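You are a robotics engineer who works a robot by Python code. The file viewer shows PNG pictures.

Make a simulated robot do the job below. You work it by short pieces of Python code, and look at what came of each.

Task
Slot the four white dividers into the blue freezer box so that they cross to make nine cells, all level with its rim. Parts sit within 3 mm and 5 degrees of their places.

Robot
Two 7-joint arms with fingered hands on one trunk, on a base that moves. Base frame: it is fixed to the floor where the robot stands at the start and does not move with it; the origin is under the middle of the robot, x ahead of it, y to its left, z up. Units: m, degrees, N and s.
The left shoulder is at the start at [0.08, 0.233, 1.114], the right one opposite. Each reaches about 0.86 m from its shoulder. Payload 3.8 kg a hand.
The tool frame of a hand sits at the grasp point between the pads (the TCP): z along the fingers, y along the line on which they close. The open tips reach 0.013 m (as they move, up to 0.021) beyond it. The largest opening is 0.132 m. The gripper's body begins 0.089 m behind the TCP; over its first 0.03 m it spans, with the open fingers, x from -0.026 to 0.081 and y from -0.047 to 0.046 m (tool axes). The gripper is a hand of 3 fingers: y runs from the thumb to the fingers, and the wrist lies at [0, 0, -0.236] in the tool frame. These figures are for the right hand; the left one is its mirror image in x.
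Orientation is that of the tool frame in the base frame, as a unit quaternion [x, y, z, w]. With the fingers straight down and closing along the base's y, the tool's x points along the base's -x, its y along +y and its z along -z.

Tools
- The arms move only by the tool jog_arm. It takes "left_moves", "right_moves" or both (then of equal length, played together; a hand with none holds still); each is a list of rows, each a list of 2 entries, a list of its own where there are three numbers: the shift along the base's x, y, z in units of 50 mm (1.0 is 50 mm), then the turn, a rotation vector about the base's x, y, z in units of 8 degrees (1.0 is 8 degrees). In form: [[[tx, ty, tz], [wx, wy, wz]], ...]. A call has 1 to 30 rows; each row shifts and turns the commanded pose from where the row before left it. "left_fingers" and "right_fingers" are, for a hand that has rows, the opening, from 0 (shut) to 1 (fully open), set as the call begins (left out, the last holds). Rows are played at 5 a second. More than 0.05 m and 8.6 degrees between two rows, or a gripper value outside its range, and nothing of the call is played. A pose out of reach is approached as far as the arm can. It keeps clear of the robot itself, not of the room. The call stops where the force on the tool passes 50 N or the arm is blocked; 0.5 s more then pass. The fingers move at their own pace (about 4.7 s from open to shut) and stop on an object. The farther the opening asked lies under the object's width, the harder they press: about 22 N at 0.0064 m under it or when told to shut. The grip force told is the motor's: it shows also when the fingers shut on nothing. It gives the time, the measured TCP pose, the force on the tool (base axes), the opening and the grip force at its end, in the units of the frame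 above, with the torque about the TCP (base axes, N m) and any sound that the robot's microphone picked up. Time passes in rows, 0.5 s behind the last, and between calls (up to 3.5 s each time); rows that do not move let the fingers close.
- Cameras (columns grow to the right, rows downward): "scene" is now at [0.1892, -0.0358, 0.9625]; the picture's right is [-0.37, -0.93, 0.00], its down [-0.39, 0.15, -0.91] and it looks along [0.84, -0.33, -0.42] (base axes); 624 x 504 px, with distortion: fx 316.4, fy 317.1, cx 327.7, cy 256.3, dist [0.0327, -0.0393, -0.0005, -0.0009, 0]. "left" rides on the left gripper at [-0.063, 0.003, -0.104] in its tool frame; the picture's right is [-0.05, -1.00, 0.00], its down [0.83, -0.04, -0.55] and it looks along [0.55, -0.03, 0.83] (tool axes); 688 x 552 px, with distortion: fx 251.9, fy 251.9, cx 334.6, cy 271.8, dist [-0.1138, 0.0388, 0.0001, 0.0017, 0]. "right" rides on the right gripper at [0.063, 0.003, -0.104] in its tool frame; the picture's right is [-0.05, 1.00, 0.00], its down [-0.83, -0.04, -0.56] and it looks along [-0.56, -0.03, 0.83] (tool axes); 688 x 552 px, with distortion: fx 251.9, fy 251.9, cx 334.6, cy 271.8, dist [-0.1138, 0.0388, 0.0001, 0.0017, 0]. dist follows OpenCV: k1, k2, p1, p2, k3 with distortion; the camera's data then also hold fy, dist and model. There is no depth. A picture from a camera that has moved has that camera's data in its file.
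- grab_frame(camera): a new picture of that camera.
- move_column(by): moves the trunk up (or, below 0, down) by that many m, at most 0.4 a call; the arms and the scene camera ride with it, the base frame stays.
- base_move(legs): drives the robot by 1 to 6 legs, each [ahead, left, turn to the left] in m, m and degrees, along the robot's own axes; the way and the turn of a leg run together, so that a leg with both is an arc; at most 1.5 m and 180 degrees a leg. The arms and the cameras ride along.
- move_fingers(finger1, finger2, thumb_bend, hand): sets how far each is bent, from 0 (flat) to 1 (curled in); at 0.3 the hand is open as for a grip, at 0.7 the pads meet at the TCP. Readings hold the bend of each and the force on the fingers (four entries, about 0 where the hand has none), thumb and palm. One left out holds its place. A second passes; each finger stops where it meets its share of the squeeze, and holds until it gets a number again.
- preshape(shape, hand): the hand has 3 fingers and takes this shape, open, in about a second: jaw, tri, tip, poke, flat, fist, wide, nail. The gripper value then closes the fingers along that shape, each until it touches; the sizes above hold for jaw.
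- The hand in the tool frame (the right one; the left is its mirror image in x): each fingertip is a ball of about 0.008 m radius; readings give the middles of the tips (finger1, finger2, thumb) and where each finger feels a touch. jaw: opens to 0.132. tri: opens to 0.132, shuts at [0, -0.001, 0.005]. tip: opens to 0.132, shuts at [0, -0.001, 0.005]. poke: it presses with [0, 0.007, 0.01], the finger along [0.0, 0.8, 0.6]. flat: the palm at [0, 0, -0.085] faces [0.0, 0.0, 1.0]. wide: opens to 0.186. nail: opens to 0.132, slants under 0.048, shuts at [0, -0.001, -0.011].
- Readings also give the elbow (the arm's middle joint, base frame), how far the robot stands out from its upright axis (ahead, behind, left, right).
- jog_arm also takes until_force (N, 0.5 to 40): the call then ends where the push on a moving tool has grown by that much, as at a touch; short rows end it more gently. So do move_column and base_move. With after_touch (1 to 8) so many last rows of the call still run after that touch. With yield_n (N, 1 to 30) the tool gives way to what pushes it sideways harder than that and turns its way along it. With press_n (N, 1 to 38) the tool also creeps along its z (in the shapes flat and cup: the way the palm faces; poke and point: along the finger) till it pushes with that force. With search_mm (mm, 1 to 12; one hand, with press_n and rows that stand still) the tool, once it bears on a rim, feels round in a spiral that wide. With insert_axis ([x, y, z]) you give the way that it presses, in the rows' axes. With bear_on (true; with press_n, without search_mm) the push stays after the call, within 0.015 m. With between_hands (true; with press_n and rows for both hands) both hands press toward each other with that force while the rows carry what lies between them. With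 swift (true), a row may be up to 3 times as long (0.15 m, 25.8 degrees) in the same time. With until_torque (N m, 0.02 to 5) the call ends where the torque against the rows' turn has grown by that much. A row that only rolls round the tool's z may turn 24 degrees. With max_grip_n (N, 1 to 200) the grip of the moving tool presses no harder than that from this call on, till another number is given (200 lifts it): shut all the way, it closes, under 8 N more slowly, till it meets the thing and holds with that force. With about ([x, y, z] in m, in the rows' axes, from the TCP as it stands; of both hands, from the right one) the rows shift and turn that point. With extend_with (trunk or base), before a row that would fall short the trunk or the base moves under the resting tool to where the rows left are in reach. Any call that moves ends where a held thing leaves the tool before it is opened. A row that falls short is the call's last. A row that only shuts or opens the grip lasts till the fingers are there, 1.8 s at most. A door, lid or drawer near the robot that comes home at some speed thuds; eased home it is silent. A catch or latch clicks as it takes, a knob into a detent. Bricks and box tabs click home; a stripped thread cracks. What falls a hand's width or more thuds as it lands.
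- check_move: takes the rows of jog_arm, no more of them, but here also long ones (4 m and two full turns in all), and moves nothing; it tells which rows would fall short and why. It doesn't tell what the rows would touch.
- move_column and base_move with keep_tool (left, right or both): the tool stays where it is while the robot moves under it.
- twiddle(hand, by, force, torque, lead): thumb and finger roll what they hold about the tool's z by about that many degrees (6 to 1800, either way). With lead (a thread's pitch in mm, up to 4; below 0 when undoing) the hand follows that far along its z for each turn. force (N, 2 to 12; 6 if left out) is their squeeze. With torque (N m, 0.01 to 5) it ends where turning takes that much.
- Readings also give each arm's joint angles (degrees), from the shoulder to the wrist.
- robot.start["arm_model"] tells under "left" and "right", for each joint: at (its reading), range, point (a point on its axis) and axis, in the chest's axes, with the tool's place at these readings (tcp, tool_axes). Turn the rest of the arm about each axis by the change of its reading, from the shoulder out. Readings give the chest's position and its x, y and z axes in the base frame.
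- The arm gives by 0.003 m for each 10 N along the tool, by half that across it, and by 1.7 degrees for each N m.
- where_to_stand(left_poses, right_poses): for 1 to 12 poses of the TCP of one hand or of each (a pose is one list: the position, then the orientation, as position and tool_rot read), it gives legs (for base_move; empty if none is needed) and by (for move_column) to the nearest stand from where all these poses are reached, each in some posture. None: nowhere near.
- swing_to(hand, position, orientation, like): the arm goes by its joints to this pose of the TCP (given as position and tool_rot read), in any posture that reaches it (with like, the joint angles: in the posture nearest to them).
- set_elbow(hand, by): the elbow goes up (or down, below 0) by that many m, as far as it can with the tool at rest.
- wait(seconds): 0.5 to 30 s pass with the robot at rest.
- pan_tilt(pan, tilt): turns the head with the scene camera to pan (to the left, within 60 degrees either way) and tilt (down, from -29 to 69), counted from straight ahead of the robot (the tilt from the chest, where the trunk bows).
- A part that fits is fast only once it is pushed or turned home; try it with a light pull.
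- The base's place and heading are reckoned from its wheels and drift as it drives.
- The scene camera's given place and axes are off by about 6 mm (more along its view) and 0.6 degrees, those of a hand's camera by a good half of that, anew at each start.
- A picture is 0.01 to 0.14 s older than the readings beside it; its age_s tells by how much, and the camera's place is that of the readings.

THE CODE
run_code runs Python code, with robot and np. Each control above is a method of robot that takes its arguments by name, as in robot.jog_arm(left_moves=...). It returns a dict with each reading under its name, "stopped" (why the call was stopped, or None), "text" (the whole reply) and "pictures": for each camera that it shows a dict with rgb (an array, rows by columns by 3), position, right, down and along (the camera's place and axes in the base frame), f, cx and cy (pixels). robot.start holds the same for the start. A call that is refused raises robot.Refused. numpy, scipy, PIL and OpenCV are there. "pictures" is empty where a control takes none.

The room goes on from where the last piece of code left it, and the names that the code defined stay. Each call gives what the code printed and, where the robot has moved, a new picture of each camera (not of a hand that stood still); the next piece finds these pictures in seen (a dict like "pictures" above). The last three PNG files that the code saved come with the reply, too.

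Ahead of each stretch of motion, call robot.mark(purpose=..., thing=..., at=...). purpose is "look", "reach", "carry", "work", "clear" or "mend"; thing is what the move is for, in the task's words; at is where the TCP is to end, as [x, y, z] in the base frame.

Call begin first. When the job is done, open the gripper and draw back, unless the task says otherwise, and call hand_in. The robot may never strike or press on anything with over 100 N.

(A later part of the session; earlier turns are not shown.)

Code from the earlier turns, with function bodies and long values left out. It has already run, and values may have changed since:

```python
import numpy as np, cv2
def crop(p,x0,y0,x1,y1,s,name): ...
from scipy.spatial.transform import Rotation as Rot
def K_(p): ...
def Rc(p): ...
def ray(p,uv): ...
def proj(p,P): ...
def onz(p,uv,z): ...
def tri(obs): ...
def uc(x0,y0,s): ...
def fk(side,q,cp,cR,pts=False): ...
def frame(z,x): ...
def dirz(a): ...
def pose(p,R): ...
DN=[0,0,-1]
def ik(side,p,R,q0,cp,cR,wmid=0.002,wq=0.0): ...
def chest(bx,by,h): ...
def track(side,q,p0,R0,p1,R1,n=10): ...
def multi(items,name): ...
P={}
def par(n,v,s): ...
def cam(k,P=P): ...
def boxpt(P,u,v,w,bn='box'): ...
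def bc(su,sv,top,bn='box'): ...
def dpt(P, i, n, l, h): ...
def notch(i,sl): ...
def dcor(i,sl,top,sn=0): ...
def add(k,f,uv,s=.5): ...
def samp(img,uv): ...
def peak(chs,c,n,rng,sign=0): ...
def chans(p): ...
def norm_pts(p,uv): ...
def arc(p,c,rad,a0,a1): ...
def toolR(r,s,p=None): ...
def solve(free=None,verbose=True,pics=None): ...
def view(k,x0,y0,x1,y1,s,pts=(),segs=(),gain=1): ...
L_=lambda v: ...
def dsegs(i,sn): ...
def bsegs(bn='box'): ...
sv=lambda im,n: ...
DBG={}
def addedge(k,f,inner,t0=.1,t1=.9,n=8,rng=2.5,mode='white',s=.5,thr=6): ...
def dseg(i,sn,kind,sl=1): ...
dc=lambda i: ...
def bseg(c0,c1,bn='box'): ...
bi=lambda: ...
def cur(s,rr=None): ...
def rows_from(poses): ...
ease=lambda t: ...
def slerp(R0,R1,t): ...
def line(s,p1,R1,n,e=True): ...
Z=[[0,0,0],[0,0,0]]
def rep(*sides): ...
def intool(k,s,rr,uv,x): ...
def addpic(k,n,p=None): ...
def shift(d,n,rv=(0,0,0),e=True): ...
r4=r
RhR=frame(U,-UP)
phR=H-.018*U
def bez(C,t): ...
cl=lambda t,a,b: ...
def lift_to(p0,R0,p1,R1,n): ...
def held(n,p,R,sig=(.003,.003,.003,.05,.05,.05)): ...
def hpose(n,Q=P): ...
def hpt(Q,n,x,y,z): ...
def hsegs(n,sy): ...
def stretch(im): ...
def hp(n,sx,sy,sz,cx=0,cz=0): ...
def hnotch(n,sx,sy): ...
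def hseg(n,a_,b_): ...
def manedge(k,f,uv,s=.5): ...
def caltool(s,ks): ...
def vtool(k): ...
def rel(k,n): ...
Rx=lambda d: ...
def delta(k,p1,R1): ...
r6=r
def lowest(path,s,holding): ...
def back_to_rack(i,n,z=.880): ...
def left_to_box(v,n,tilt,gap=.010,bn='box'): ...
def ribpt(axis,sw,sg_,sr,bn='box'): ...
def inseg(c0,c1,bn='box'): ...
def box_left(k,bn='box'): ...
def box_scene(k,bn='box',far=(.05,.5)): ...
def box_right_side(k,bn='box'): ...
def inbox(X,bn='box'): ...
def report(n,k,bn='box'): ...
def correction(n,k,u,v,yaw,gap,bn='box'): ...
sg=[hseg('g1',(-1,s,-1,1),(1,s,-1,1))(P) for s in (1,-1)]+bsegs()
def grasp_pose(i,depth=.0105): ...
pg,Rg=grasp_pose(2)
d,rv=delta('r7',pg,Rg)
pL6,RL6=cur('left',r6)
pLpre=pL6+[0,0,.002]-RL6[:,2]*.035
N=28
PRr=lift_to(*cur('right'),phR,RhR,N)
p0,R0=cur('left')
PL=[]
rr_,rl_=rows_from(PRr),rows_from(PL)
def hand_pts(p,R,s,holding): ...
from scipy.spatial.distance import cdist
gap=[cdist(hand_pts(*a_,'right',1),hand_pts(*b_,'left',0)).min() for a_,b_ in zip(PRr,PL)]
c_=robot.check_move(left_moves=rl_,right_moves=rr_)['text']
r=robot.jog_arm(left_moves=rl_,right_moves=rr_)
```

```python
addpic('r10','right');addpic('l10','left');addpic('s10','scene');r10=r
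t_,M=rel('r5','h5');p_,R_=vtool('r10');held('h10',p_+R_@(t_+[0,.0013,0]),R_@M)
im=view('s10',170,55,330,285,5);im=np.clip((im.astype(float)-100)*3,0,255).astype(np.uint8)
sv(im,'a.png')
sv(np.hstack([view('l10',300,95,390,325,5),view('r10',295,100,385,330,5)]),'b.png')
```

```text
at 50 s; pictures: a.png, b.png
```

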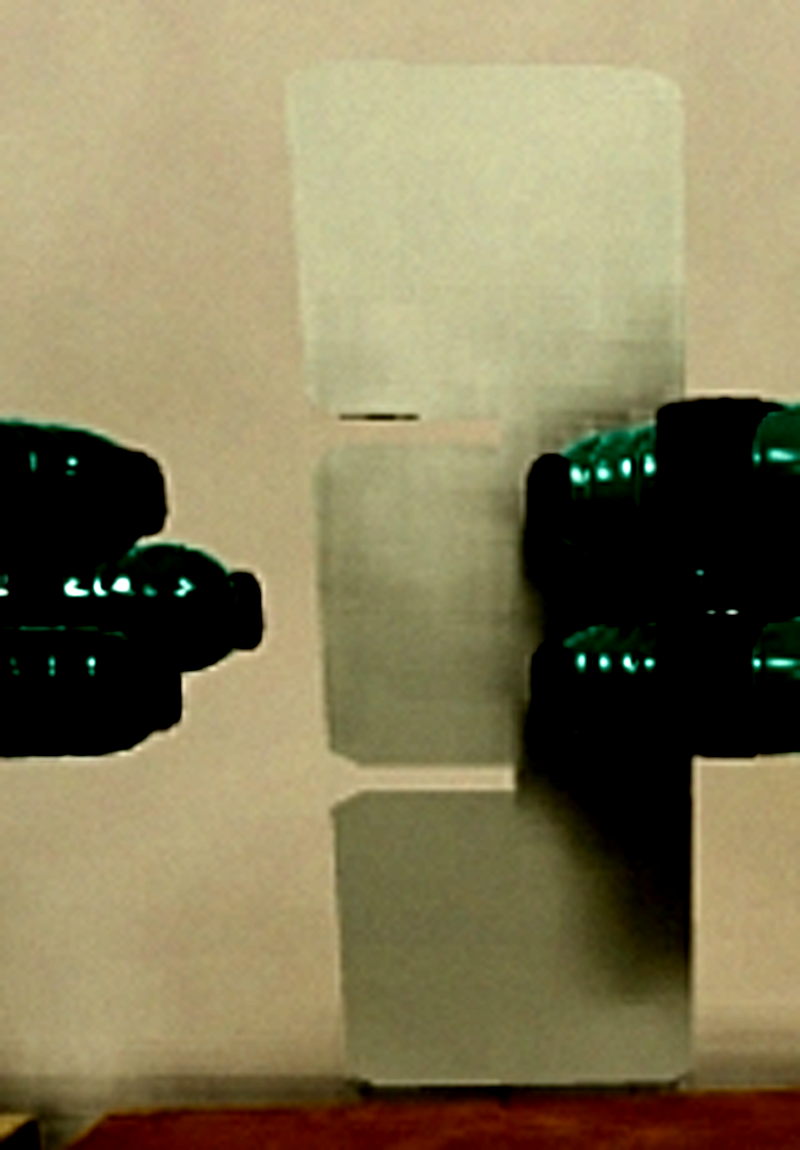

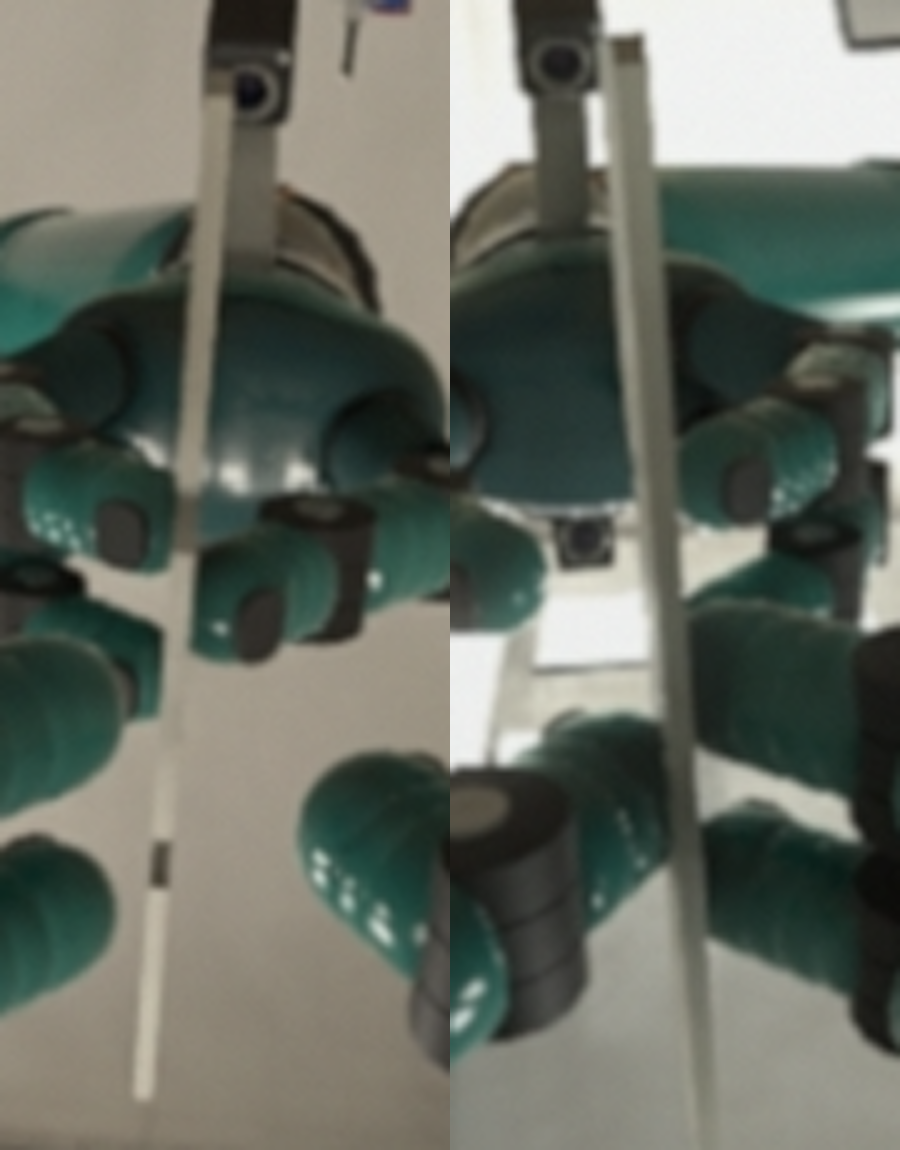

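```python
n='h10';a=uc(170,55,5)
add('s10',hnotch(n,-1,1),a(501,431));add('s10',hnotch(n,1,0),a(515,778))
manedge('s10',hseg(n,(-1,1,1),(1,1,1)),[a(287,120),a(302,340),a(321,640),a(336,860),a(345,1020)])
manedge('s10',hseg(n,(-1,1,-1),(1,1,-1)),[a(684,120),a(686,380),a(692,800),a(693,1000)])
manedge('s10',hseg(n,(-1,1,-1),(-1,1,1)),[a(350,60),a(600,67)])
manedge('s10',hseg(n,(1,1,-1),(1,1,1)),[a(400,1085),a(600,1085)])
box_scene('s10')
a=uc(300,95,5)
for f,uv in [(hp(n,1,1,1,1),(206,94)),(hp(n,1,-1,1,1),(233,95)),(hp(n,-1,1,1,1),(134,1100)),(hp(n,-1,-1,1,1),(154,1100))]: add('l10',f,a(*uv))
a=uc(295,100,5)
for f,uv in [(hp(n,1,-1,-1,1),(164,63)),(hp(n,1,1,-1,1),(196,63)),(hp(n,1,-1,1,0,1),(153,39))]: add('r10',f,a(*uv))
manedge('r10',hseg(n,(-1,1,-1),(1,1,-1)),[a(217,340),a(238,650),a(252,870)])
solve(['h10','n_l10','n_r10','n_s10'],pics=['l10','r10','s10'])
for k in ['r10','l10']:
    t_,M=rel(k,n);print(k,vtool(k)[0],t_,Rot.from_matrix(M if k[0]=='r' else M@np.diag([-1,1,-1])).as_rotvec(degrees=True))
ph,Rh=hpose(n);RL=Rh@np.diag([-1,1,-1])@Rx(-3);pL=hpt(P,n,0,0,.013)-RL@[0,.0003,.004]
d,rv=delta('l10',pL,RL);print(d,rv)
assert np.linalg.norm(rv)<3 and .03<np.linalg.norm(d)<.04
robot.mark(purpose="reach",thing="second white divider, by its notched edge",at=L_(pL))
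r=robot.jog_arm(left_moves=shift(d,7,rv));rep('left')
assert r['stopped'] is None and max(r['left_finger forces'])<1
r=robot.jog_arm(left_moves=[Z,Z],left_fingers=0.0);rep('left','right')
```

```text
h10 [  0.6   0.4  -0.4 -16.7   2.  -23. ] +- [0.2 0.3 0.1 5.5 2.2 2.3]
{'s10p': 0.21, 'l10p': 0.22, 'r10p': 0.52, 's10e': 0.17, 'r10e': 0.18}
r10 [ 0.6243 -0.1636  0.9994] [0.0015 0.0003 0.0183] [ 2.4862 -0.0139 -0.9535]
l10 [ 0.6194 -0.0918  0.9987] [-0.0009  0.0018  0.0538] [ 3.5743 -0.4077  0.9643]
[-0.0001 -0.0369 -0.0007] [ 0.4934 -0.9231  0.5747]
t 51.9 stopped None ["left joints allow a turn about the tool's z of: [210.0, -240.0]"]
left ('position', [0.6189, -0.1285, 0.9985]) ('tool_rot', [0.517, -0.484, 0.522, 0.475]) ('force', [0.5, 0.4, -0.3]) ('torque', [0.0, 0.02, 0.0]) ('width', 0.0182) ('grip_force', 0.1) ('finger forces', [0.0, 0.1, 0.1, 0.0, 0.0, 0.0]) ('fingertips', [[-0.0116, 0.0155, 0.0055], [0.0122, 0.0171, 0.0046], [0.0001, -0.0175, 0.0047]]) ('joint angles', [69.0, 70.9, -53.4, 115.5, -8.8, 36.2, -8.1])
{"left joints allow a turn about the tool's z of": [210.0, -240.0]}
t 53.4 stopped None ["left joints allow a turn about the tool's z of: [210.0, -240.0]"]
left ('position', [0.6188, -0.1288, 0.9983]) ('tool_rot', [0.516, -0.485, 0.52, 0.477]) ('force', [0.2, -0.7, 0.7]) ('torque', [0.01, 0.01, -0.03]) ('width', 0.0001) ('grip_force', 21.6) ('finger forces', [8.1, 9.4, 0.0, 0.1, 17.2, 0.1]) ('fingertips', [[-0.0117, 0.007, 0.0055], [0.0117, 0.006, 0.0055], [-0.0003, -0.0069, 0.0024]]) ('joint angles', [69.1, 70.8, -53.6, 115.3, -8.8, 36.5, -7.9])
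{'left_mean force': [0.14, -0.01, 0.13], 'left_touch': [[-0.0119, 0.0011, 0.0041], [0.0114, 0.0004, 0.0048], [-0.0005, -0.0006, 0.0036]], "left joints allow a turn about the tool's z of": [210.0, -240.0]}
right ('position', [0.6246, -0.1628, 0.9982]) ('tool_rot', [-0.539, 0.456, 0.542, 0.457]) ('force', [-0.6, 1.0, -1.0]) ('torque', [0.04, 0.02, 0.01]) ('width', 0.0001) ('grip_force', 22.4) ('finger forces', [10.8, 9.2, 0.0, 0.1, 20.0, 0.1]) ('fingertips', [[0.0121, 0.0079, 0.0058], [-0.0121, 0.008, 0.0037], [-0.0002, -0.0057, 0.0043]]) ('joint angles', [70.5, 74.6, -57.9, 120.1, 1.2, 29.2, -16.8])
{'right_mean force': [0.22, 0.08, -0.13], 'right_touch': [[0.0111, 0.0031, 0.0053], [-0.0116, 0.0026, 0.0047], [-0.0005, 0.0003, 0.0038]]}
at 53 s; pictures: scene, right, left
```

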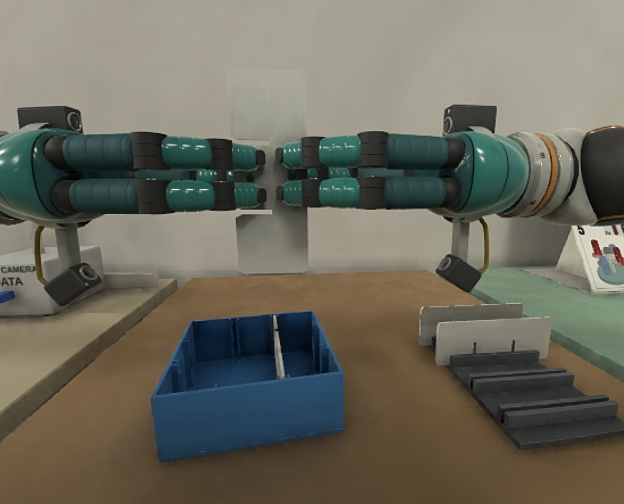

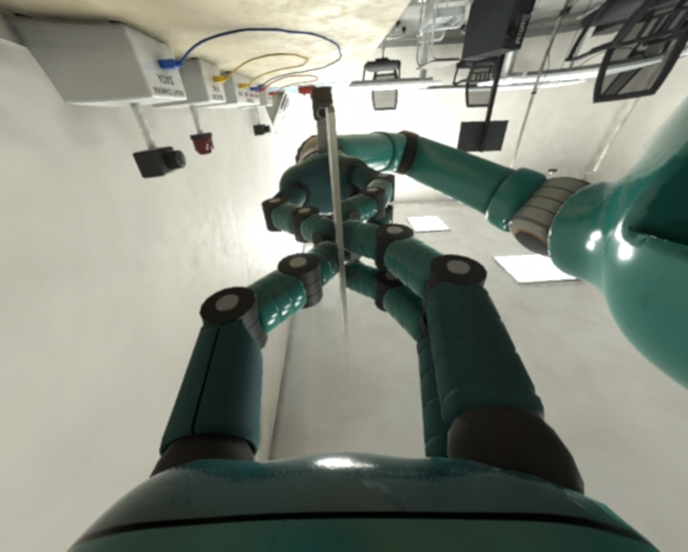

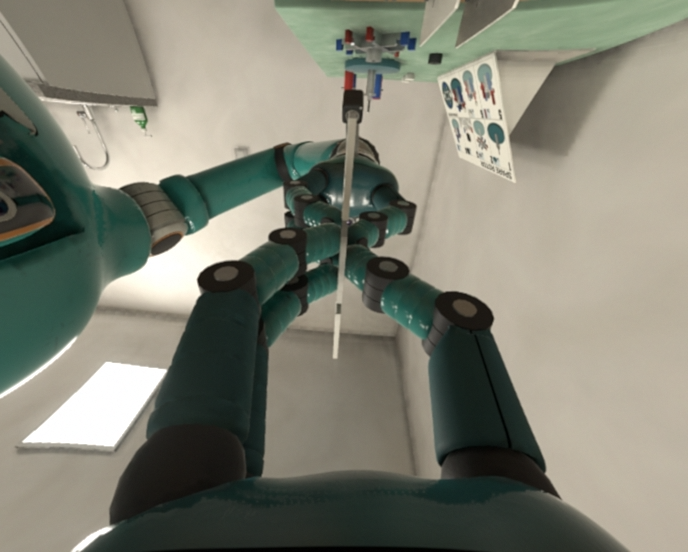

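```python
r11=r
robot.mark(purpose="clear",thing="second white divider, now in the left hand",at=[float(P['d3'][0]),float(P['d3'][1]),.88])
r=robot.jog_arm(right_moves=[Z],right_fingers=0.16);rep('right')
assert r['right_width']>.015 and r['left_finger forces'][4]>10
PRr=back_to_rack(3,28);PL=left_to_box(.0221,28,3.6);rr_,rl_=rows_from(PRr),rows_from(PL)
print(max(np.linalg.norm(x[1]) for x in rr_+rl_),lowest(PRr,'right',0).min(),lowest(PL,'left',1).min())
print([np.round(PL[i][1].T@(PRr[i][0]-PL[i][0]),3).tolist() for i in range(0,12,2)])
c_=robot.check_move(left_moves=rl_,right_moves=rr_)['text'];print(c_)
assert c_.startswith('every') and lowest(PL,'left',1).min()>.860 and lowest(PRr,'right',0).min()>.864
robot.mark(purpose="carry",thing="second white divider, notches up, to the blue freezer box",at=L_(PL[-1][0]))
r=robot.jog_arm(left_moves=rl_,right_moves=rr_);rep('left','right')
```

```text
t 54.6 stopped None ["right joints allow a turn about the tool's z of: [240.0, -210.0]"]
right ('position', [0.6246, -0.1631, 0.9982]) ('tool_rot', [-0.539, 0.455, 0.542, 0.456]) ('force', [0.3, 0.1, -1.2]) ('torque', [-0.03, 0.01, -0.01]) ('width', 0.0212) ('grip_force', 0.0) ('finger forces', [0.0, 0.0, 0.0, 0.0, 0.1, 0.0]) ('fingertips', [[0.0127, 0.0185, 0.0045], [-0.0119, 0.0182, 0.0048], [0.0007, -0.0194, 0.0043]]) ('joint angles', [70.5, 74.7, -57.8, 120.1, 1.2, 29.2, -16.8])
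{'right_mean force': [0.19, 0.26, -0.14], "right joints allow a turn about the tool's z of": [240.0, -210.0]}
0.8357303686600185 0.867 0.861
[[-0.0, -0.003, 0.035], [-0.0, -0.004, 0.04], [-0.0, -0.006, 0.054], [0.004, -0.014, 0.075], [0.012, -0.03, 0.099], [0.023, -0.055, 0.121]]
every row is in reach
left fingertips at the last pose, as now bent (base frame): [[0.681, -0.081, 0.899], [0.658, -0.088, 0.899], [0.673, -0.097, 0.9]]
right fingertips at the last pose, as now bent (base frame): [[0.715, -0.371, 0.876], [0.712, -0.347, 0.876], [0.75, -0.353, 0.877]]
t 60.4 stopped None ["left joints allow a turn about the tool's z of: [160.0, -180.0]", "right joints allow a turn about the tool's z of: [110.0, -230.0]"]
left ('position', [0.671, -0.091, 0.9027]) ('tool_rot', [-0.128, 0.991, 0.029, -0.002]) ('force', [-1.1, 0.7, 0.7]) ('torque', [-0.02, 0.01, -0.01]) ('width', 0.0001) ('grip_force', 22.1) ('finger forces', [10.0, 10.2, 0.0, 0.0, 20.0, 0.0]) ('fingertips', [[-0.0122, 0.0061, 0.0042], [0.0117, 0.006, 0.0055], [-0.0003, -0.0069, 0.0024]]) ('joint angles', [121.0, 46.0, -86.2, 98.5, -79.0, 84.4, -7.7])
{'left_touch': [[-0.0126, 0.0005, 0.0036], [0.0113, 0.001, 0.0039], [-0.0005, -0.0009, 0.0039]], "left joints allow a turn about the tool's z of": [160.0, -180.0]}
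right ('position', [0.731, -0.3564, 0.8811]) ('tool_rot', [0.758, -0.653, -0.002, 0.0]) ('force', [-0.2, -0.1, 0.3]) ('torque', [-0.03, -0.02, -0.01]) ('width', 0.0215) ('grip_force', 0.1) ('finger forces', [0.0, 0.0, 0.0, 0.1, 0.1, 0.0]) ('fingertips', [[0.0127, 0.0185, 0.0045], [-0.0119, 0.0182, 0.0048], [0.0007, -0.0194, 0.0043]]) ('joint angles', [110.2, 74.2, -84.6, 107.3, -81.7, 80.2, 57.7])
{"right joints allow a turn about the tool's z of": [110.0, -230.0]}
at 60 s; pictures: scene, right, left
```

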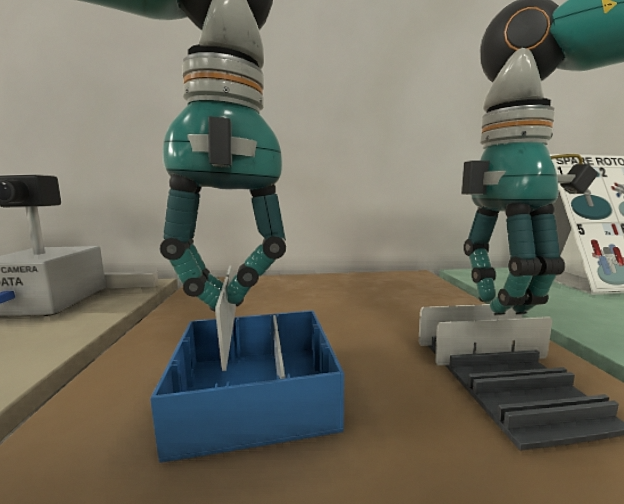

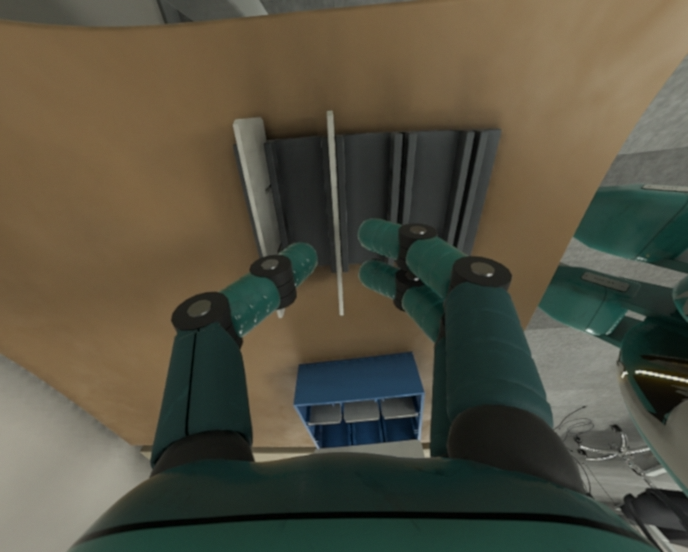

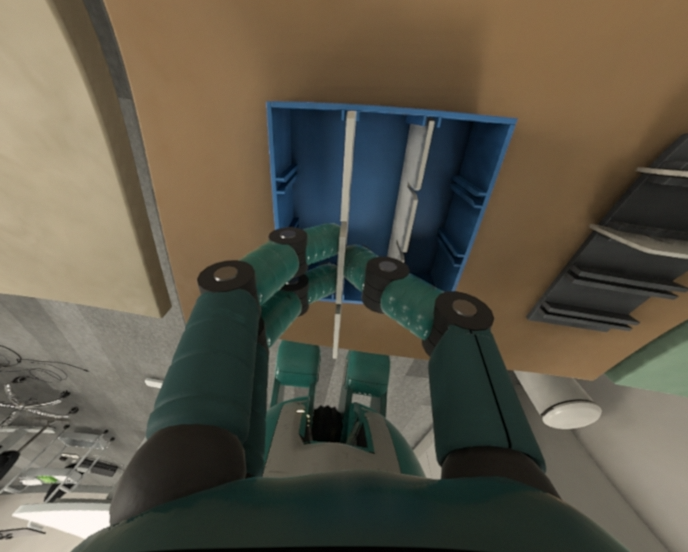

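```python
addpic('r12','right');addpic('l12','left');addpic('s12','scene');r12=r
sv(view('l12',300,90,400,370,5),'a.png')
sv(view('s12',195,255,285,405,8),'b.png')
sv(view('r12',275,350,440,465,6),'c.png')
```

```text
at 60 s; pictures: a.png, b.png, c.png
```

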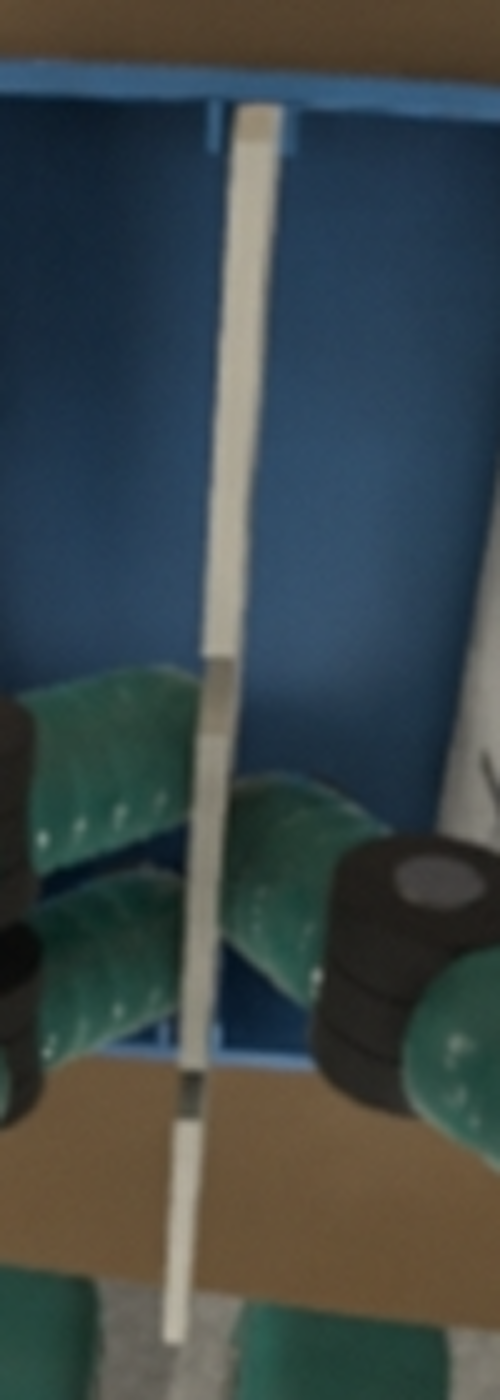

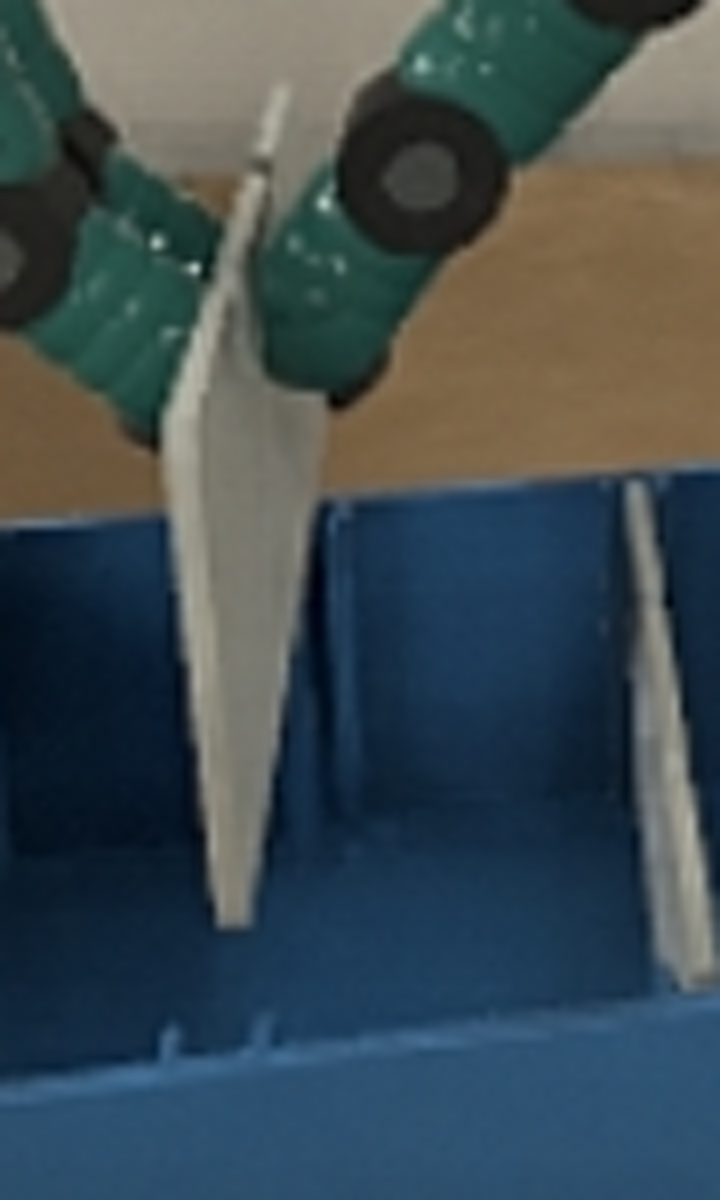

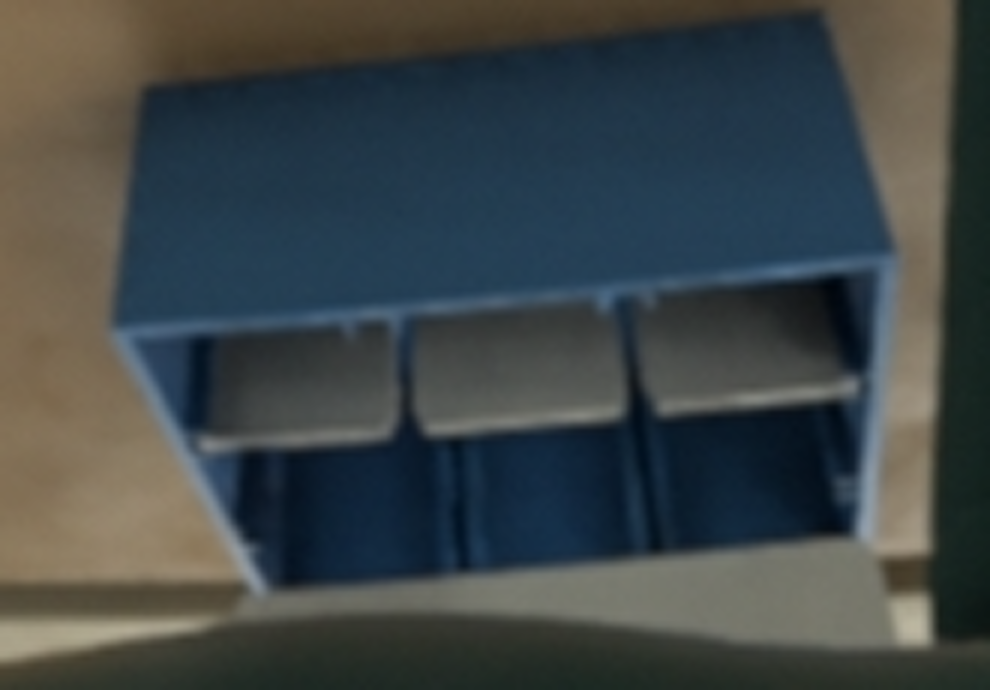

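```python
par('box2',P['box'].copy(),[.0005,.0005,.005]);bn='box2'
t_,M=rel('l7','h7');p_,R_=vtool('l12');held('h12',p_+R_@t_,R_@M)
n='h12';a=uc(300,90,5)
for f,uv in [(hp(n,-1,1,-1,0,1),(236,104)),(hp(n,-1,1,-1,1),(232,141)),(hp(n,1,1,-1,1),(163,1342)),(hp(n,1,-1,-1,1),(185,1343)),(hp(n,-1,-1,1,0,1),(282,106)),
  (ribpt('u',1,1,1,bn),(213,153)),(ribpt('u',1,1,-1,bn),(290,157)),(ribpt('u',-1,1,1,bn),(165,1022)),(ribpt('u',-1,1,-1,bn),(216,1025))]: add('l12',f,a(*uv),.4)
box_left('l12',bn)
addedge('l12',bseg((-1,1,1),(-1,-1,1),bn),bi(),mode='blue',t0=.38,t1=.46,n=4);addedge('l12',bseg((-1,1,1),(-1,-1,1),bn),bi(),mode='blue',t0=.22,t1=.3,n=4)
a=uc(195,255,8)
for f,uv in [(hp(n,1,1,1,1),(218,929)),(hp(n,1,-1,1,1),(251,927)),(hp(n,-1,0,-1,1),(281,85)),(ribpt('u',-1,1,1,bn),(172,1025)),(ribpt('u',-1,1,-1,bn),(264,1015))]: add('s12',f,a(*uv),.4)
box_scene('s12',bn,far=(.45,.95));box_right_side('r12',bn)
fr=['h12','box2','n_l12','n_r12','n_s12'];pk=['l12','r12','s12']
solve(fr,False,pk)
addedge('s12',hseg(n,(-1,-1,1),(1,-1,1)),hpt(P,n,0,.02,0),t0=.3,t1=.9);addedge('s12',hseg(n,(1,1,-1),(1,1,1)),hpt(P,n,0,-.02,0),t0=.25)
addedge('r12',hseg(n,(-1,-1,1),(1,-1,1)),hpt(P,n,0,0,-.02),t0=.12,rng=3)
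a=uc(275,350,6);manedge('r12',hseg(n,(1,-1,-1),(1,-1,1)),[a(884,575),a(894,625)])
addedge('r12',dseg(3,1,'top'),dpt(P,3,-.02,0,.05),rng=3.5);addedge('r12',dseg(3,-1,'top'),dpt(P,3,.02,0,.05),rng=3.5)
addedge('r12',dseg(4,1,'top'),dc(4),t1=.45,rng=3.5,n=5);addedge('r12',dseg(4,-1,'end',-1),dc(4),rng=4,n=5,t0=.2,t1=.8)
solve(fr,True,pk);report(n,'l12',bn);print(vtool('r12')[0])
sg=hsegs(n,1)+hsegs(n,-1)+bsegs(bn)
sv(np.hstack([view('l12',300,90,400,390,4,segs=sg),view('s12',195,255,285,405,8,DBG['s12'],segs=sg)]),'a.png')
d,rv,p1=correction(n,'l12',0,.0221,180,.005,bn);print(d,rv)
```

```text
box2 [ 676.7 -111.   261.5] +- [0.2 0.2 1.3]
h12 [ -0.3  -1.9   0.7  20.2 -14.3 -13.3] +- [0.2 0.2 0.2 3.4 2.7 1.4]
{'l12p': 0.25, 's12p': 0.19, 'l12e': 0.1, 's12e': 0.15, 'r12e': 0.2}
end -1 top [64.1 21.9 59.7] bottom [64.7 20.5 11.8]
end 1 top [-64.8  21.2  58.1] bottom [-64.2  19.7  10.2]
in tool [-0.0001 -0.0015  0.0167] [ 4.8834 -0.5277 -0.608 ] tool [ 0.671  -0.0904  0.9049]
[ 0.7315 -0.3563  0.8817]
[ 0.      0.0008 -0.006 ] [ 1.4416  1.1042 -0.3403]
at 60 s; pictures: a.png
```

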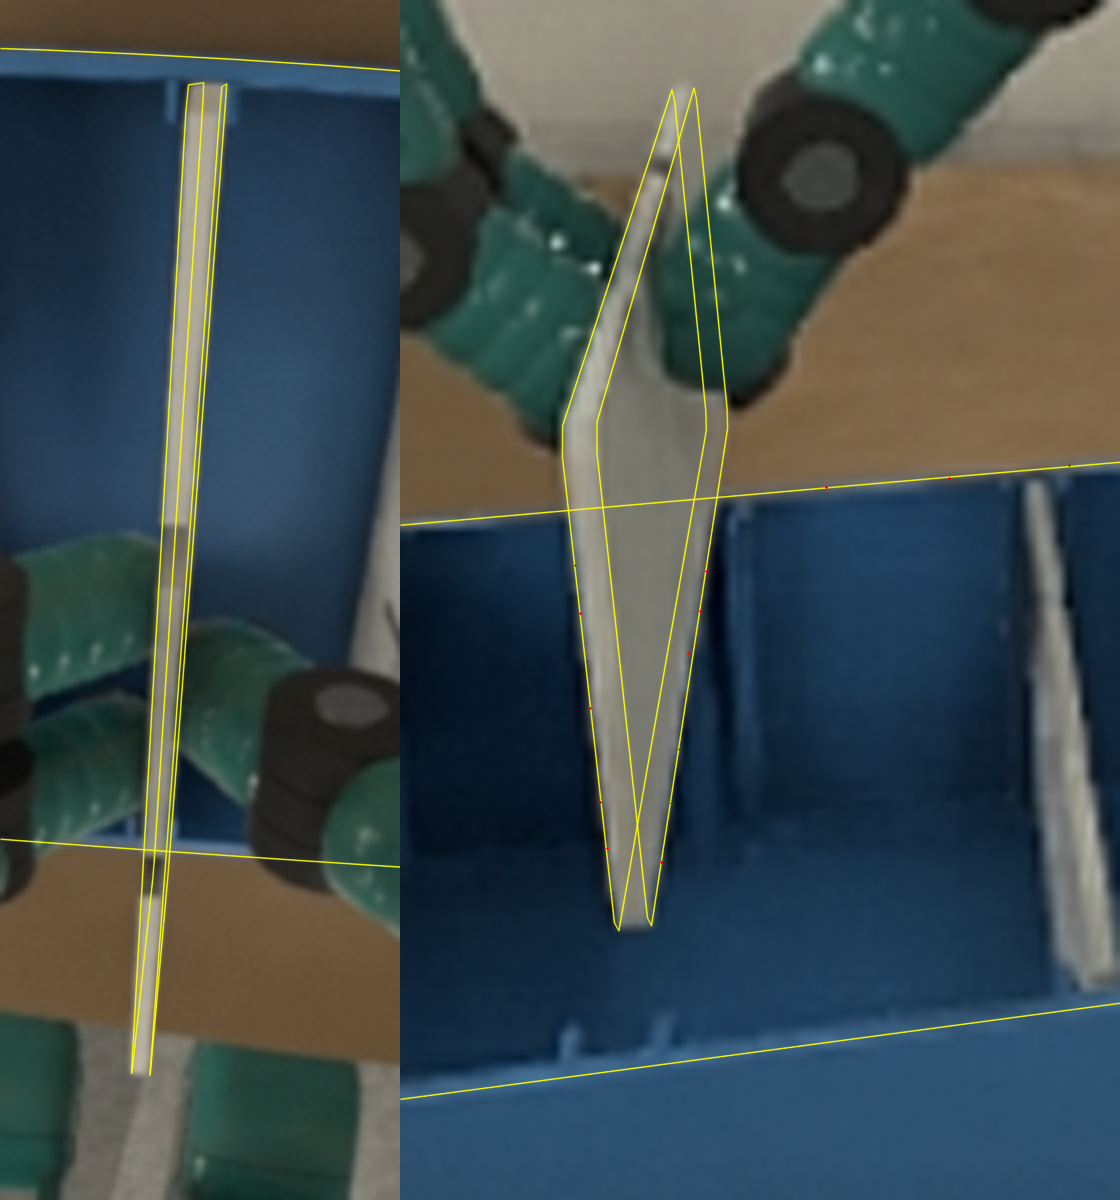

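```python
robot.mark(purpose="carry",thing="second white divider, into the grooves of the blue freezer box",at=L_(p1-[0,0,.053]))
r=robot.jog_arm(left_moves=shift(d,3,rv,e=False)+shift([0,0,-.017],7,e=False)+shift([0,0,-.031],8,e=False)+shift([0,0,-.0068],5,e=False),until_force=4);rep('left')
```

```text
t 65.9 stopped stopped in row 23 (left hand): the force on the tool changed by as much as was asked; the commanded pose now lies on the row's line, as far along as the tool got ["left joints allow a turn about the tool's z of: [160.0, -180.0]", "stopped in row 23 (left hand): the force on the tool changed by as much as was asked; the commanded pose now lies on the row's line, as far along as the tool got"]
left ('position', [0.6712, -0.0893, 0.8443]) ('tool_rot', [-0.129, 0.991, 0.044, -0.011]) ('force', [-0.1, -0.1, 1.2]) ('torque', [0.05, -0.02, 0.03]) ('width', 0.0001) ('grip_force', 21.6) ('finger forces', [9.8, 10.1, 0.1, 0.0, 19.5, 0.1]) ('fingertips', [[-0.0122, 0.0061, 0.0042], [0.0117, 0.006, 0.0055], [-0.0003, -0.0069, 0.0024]]) ('joint angles', [116.1, 42.7, -89.3, 96.6, -83.7, 81.5, -7.2])
{'left_touch': [[-0.0121, 0.0008, 0.0038], [0.0112, 0.0012, 0.0041], [0.0, -0.0002, 0.0042]], "left joints allow a turn about the tool's z of": [160.0, -180.0]}
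at 66 s; pictures: scene, left
```

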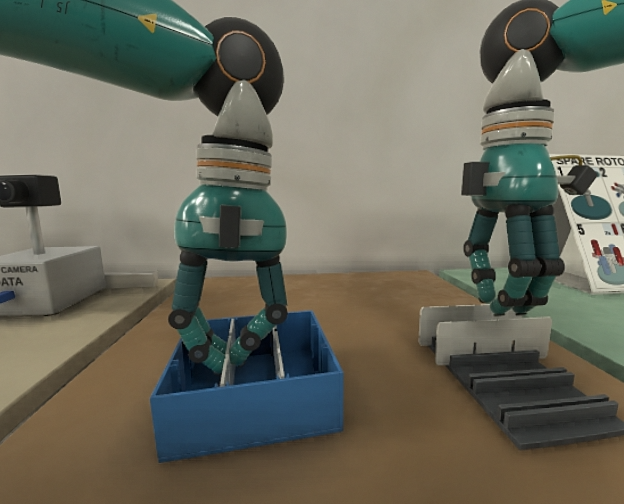

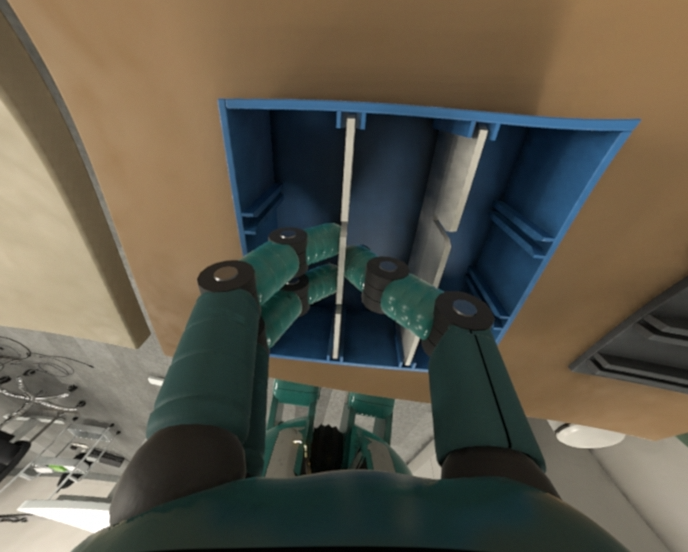

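```python
addpic('l13','left');addpic('s13','scene');r13=r
par('box3',P['box2'].copy(),[.001,.001,.01]);bn='box3'
addedge('l13',bseg((1,1,1),(1,-1,1),bn),bi(),mode='blue',n=12,rng=3.5)
addedge('l13',bseg((1,1,1),(-1,1,1),bn),bi(),mode='blue',t1=.35,rng=3.5);addedge('l13',bseg((1,-1,1),(-1,-1,1),bn),bi(),mode='blue',t1=.5,rng=3.5)
box_scene('s13',bn,far=(.8,.95))
addedge('l13',bseg((-1,1,1),(-1,-1,1),bn),bi(),mode='blue',t0=.05,t1=.7,n=8,rng=3.5)
solve(['n_l13','n_s13',bn],pics=['l13','s13'])
t_,M=rel('l12','h12');p_,R_=vtool('l13');held('h13',p_+R_@t_,R_@M);report('h13','l13',bn)
held('g2',boxpt(P,0,.0221,P['bdim'][1]-.024,bn),frame(DN,dirz(np.degrees(P[bn][2])+180)))
sg=[hseg('g2',(-1,s,-1,1),(1,s,-1,1))(P) for s in (1,-1)]+bsegs(bn)
sv(np.hstack([view('l13',300,90,400,380,4),view('l13',300,90,400,380,4,segs=sg)]),'a.png')
sv(np.hstack([view('s13',200,305,260,395,11),view('s13',200,305,260,395,11,segs=sg)]),'b.png')
```

```text
box3 [ 676.8 -110.3  266.3] +- [0.3 0.2 2.1]
{'l13e': 0.11, 's13e': 0.21}
end -1 top [65.6 22.1  0.1] bottom [ 65.5  22.4 -47.9]
end 1 top [-63.3  21.8   0.4] bottom [-63.5  22.1 -47.5]
in tool [-0.0001 -0.0015  0.0167] [ 4.8834 -0.5277 -0.608 ] tool [ 0.6721 -0.0888  0.8462]
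at 66 s; pictures: a.png, b.png
```

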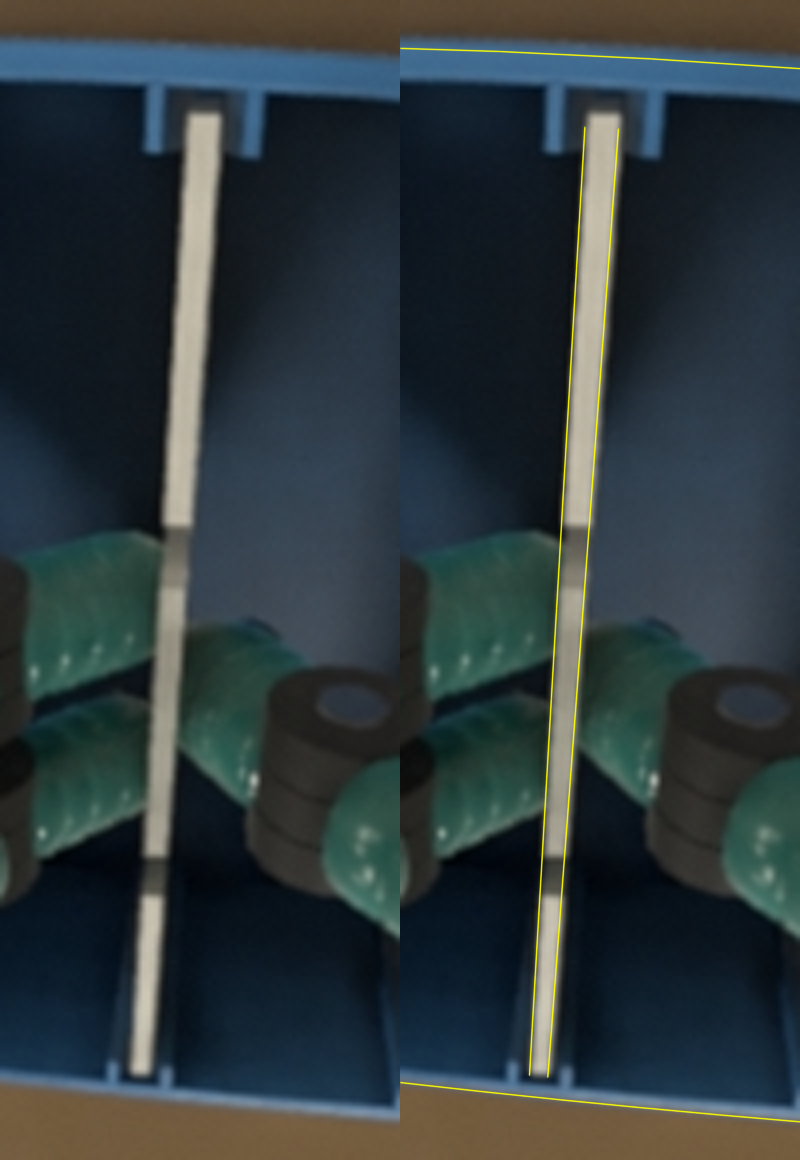

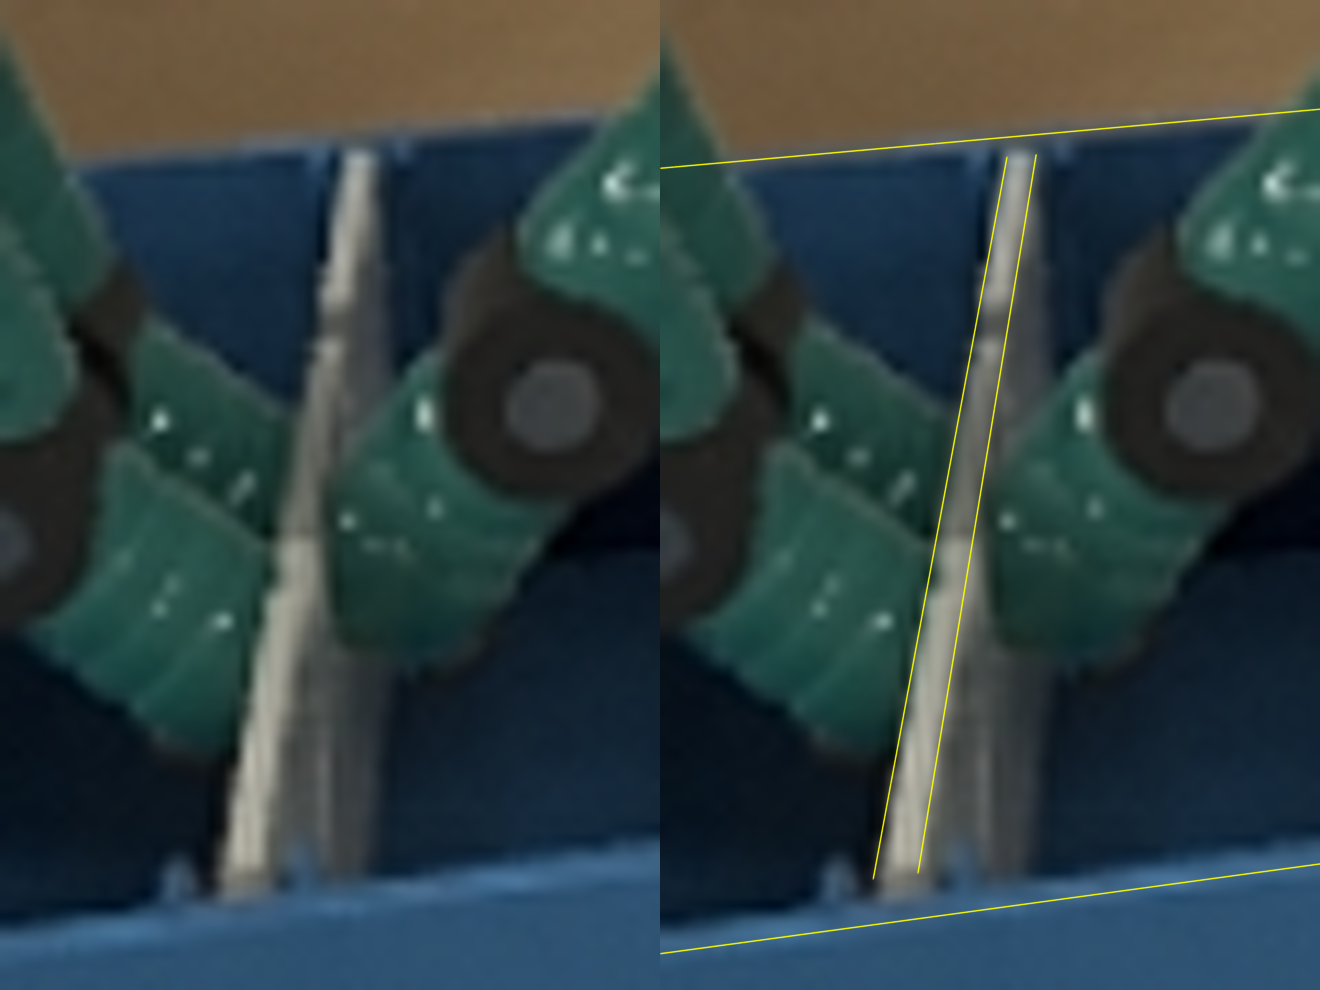

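```python
print('knuckle',intool('r4','right',r4,(392,232),.0217))
pg,Rg=grasp_pose(3,.007);d,rv=delta('r12',pg,Rg);print(pg,d,rv)
robot.mark(purpose="clear",thing="second white divider",at=L_(cur('left')[0]))
r=robot.jog_arm(left_moves=[Z],left_fingers=0.10);rep('left')
robot.mark(purpose="reach",thing="third white divider",at=L_(pg))
r=robot.jog_arm(right_moves=shift(d+[-.0004,-.0005,0],6,rv));rep('right')
assert r['stopped'] is None and max(r['right_finger forces'])<1
```

```text
knuckle [ 0.0217  0.022  -0.0141]
[ 0.7324 -0.3564  0.8524] [ 0.0009 -0.0001 -0.0293] [ 0.0568 -0.1907  0.1193]
t 67.1 stopped None ["left joints allow a turn about the tool's z of: [160.0, -180.0]"]
left ('position', [0.6712, -0.0893, 0.8439]) ('tool_rot', [-0.129, 0.991, 0.044, -0.011]) ('force', [0.3, -0.7, 0.1]) ('torque', [0.0, -0.02, -0.03]) ('width', 0.0136) ('grip_force', 0.0) ('finger forces', [0.1, 0.0, 0.0, 0.1, 0.1, 0.1]) ('fingertips', [[-0.012, 0.0131, 0.0049], [0.0117, 0.0148, 0.0051], [-0.0006, -0.0143, 0.0044]]) ('joint angles', [116.0, 42.7, -89.3, 96.6, -83.7, 81.5, -7.2])
{'left_mean force': [-0.31, 0.2, 0.78], "left joints allow a turn about the tool's z of": [160.0, -180.0]}
t 68.7 stopped None ["right joints allow a turn about the tool's z of: [110.0, -230.0]"]
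right ('position', [0.7315, -0.3562, 0.8505]) ('tool_rot', [0.758, -0.653, -0.002, 0.0]) ('force', [-0.3, 0.1, 0.4]) ('torque', [0.0, 0.03, 0.0]) ('width', 0.0215) ('grip_force', 0.1) ('finger forces', [0.1, 0.1, 0.0, 0.1, 0.1, 0.0]) ('fingertips', [[0.0127, 0.0185, 0.0045], [-0.0119, 0.0182, 0.0048], [0.0007, -0.0194, 0.0043]]) ('joint angles', [107.2, 73.0, -85.6, 107.2, -84.5, 77.3, 58.4])
{"right joints allow a turn about the tool's z of": [110.0, -230.0]}
at 69 s; pictures: scene, right, left
```

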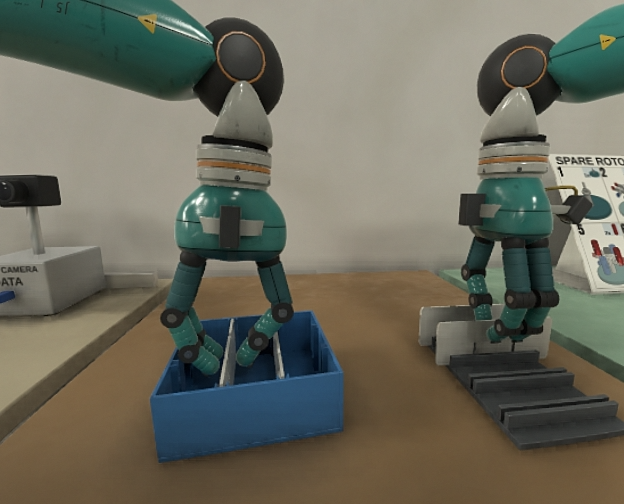

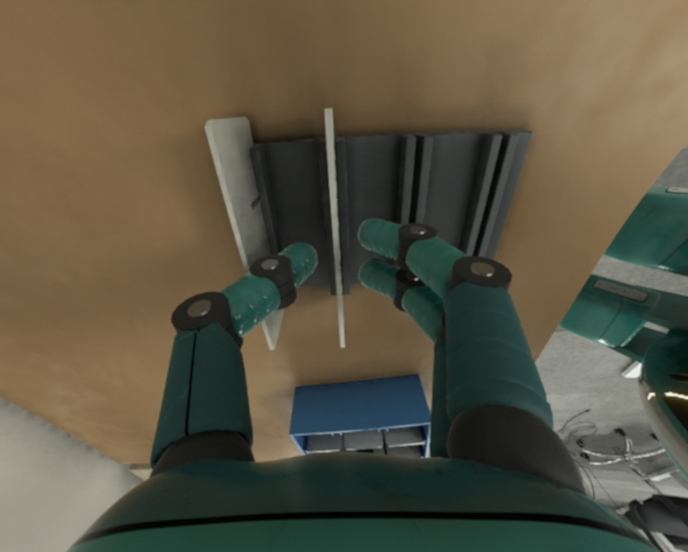

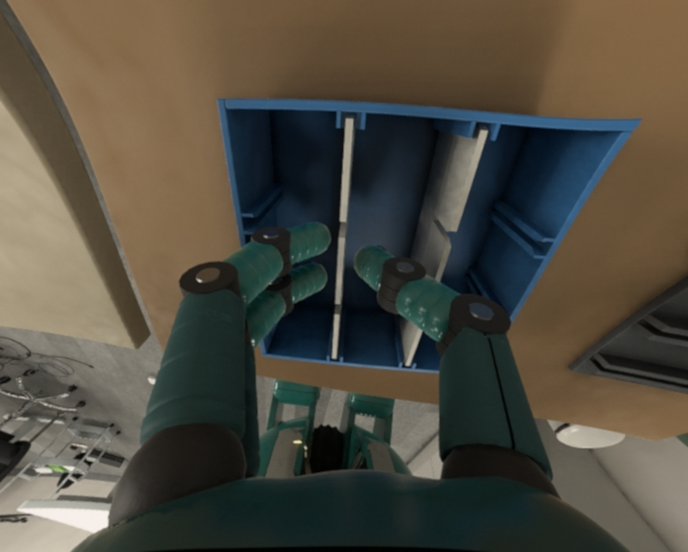

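```python
addpic('r14','right');r14=r;k='r14'
addedge(k,dseg(3,1,'top'),dpt(P,3,-.02,0,.05),rng=4);addedge(k,dseg(3,-1,'top'),dpt(P,3,.02,0,.05),rng=4)
addedge(k,dseg(4,1,'top'),dc(4),t1=.4,rng=4,n=5);addedge(k,dseg(4,-1,'end',-1),dc(4),rng=6,n=5,t0=.2,t1=.8)
addedge(k,bseg((1,-1,0),(-1,-1,0),bn),bi(),mode='blue',rng=3.5)
solve(['n_r14'],pics=[k]);p_,R_=vtool(k);print(p_,[R_.T@(dpt(P,3,0,l,.048)-p_) for l in (-.0645,0,.0645)])
sv(view(k,200,100,420,370,4,DBG[k],segs=dsegs(3,-1)+dsegs(3,1)+dsegs(4,-1)),'a.png')
```

```text
{'r14e': 0.19}
[ 0.7314 -0.3554  0.8517] [array([ 0.0657, -0.0009, -0.0036]), array([ 0.0012, -0.0007, -0.0036]), array([-0.0633, -0.0005, -0.0037])]
at 69 s; pictures: a.png
```

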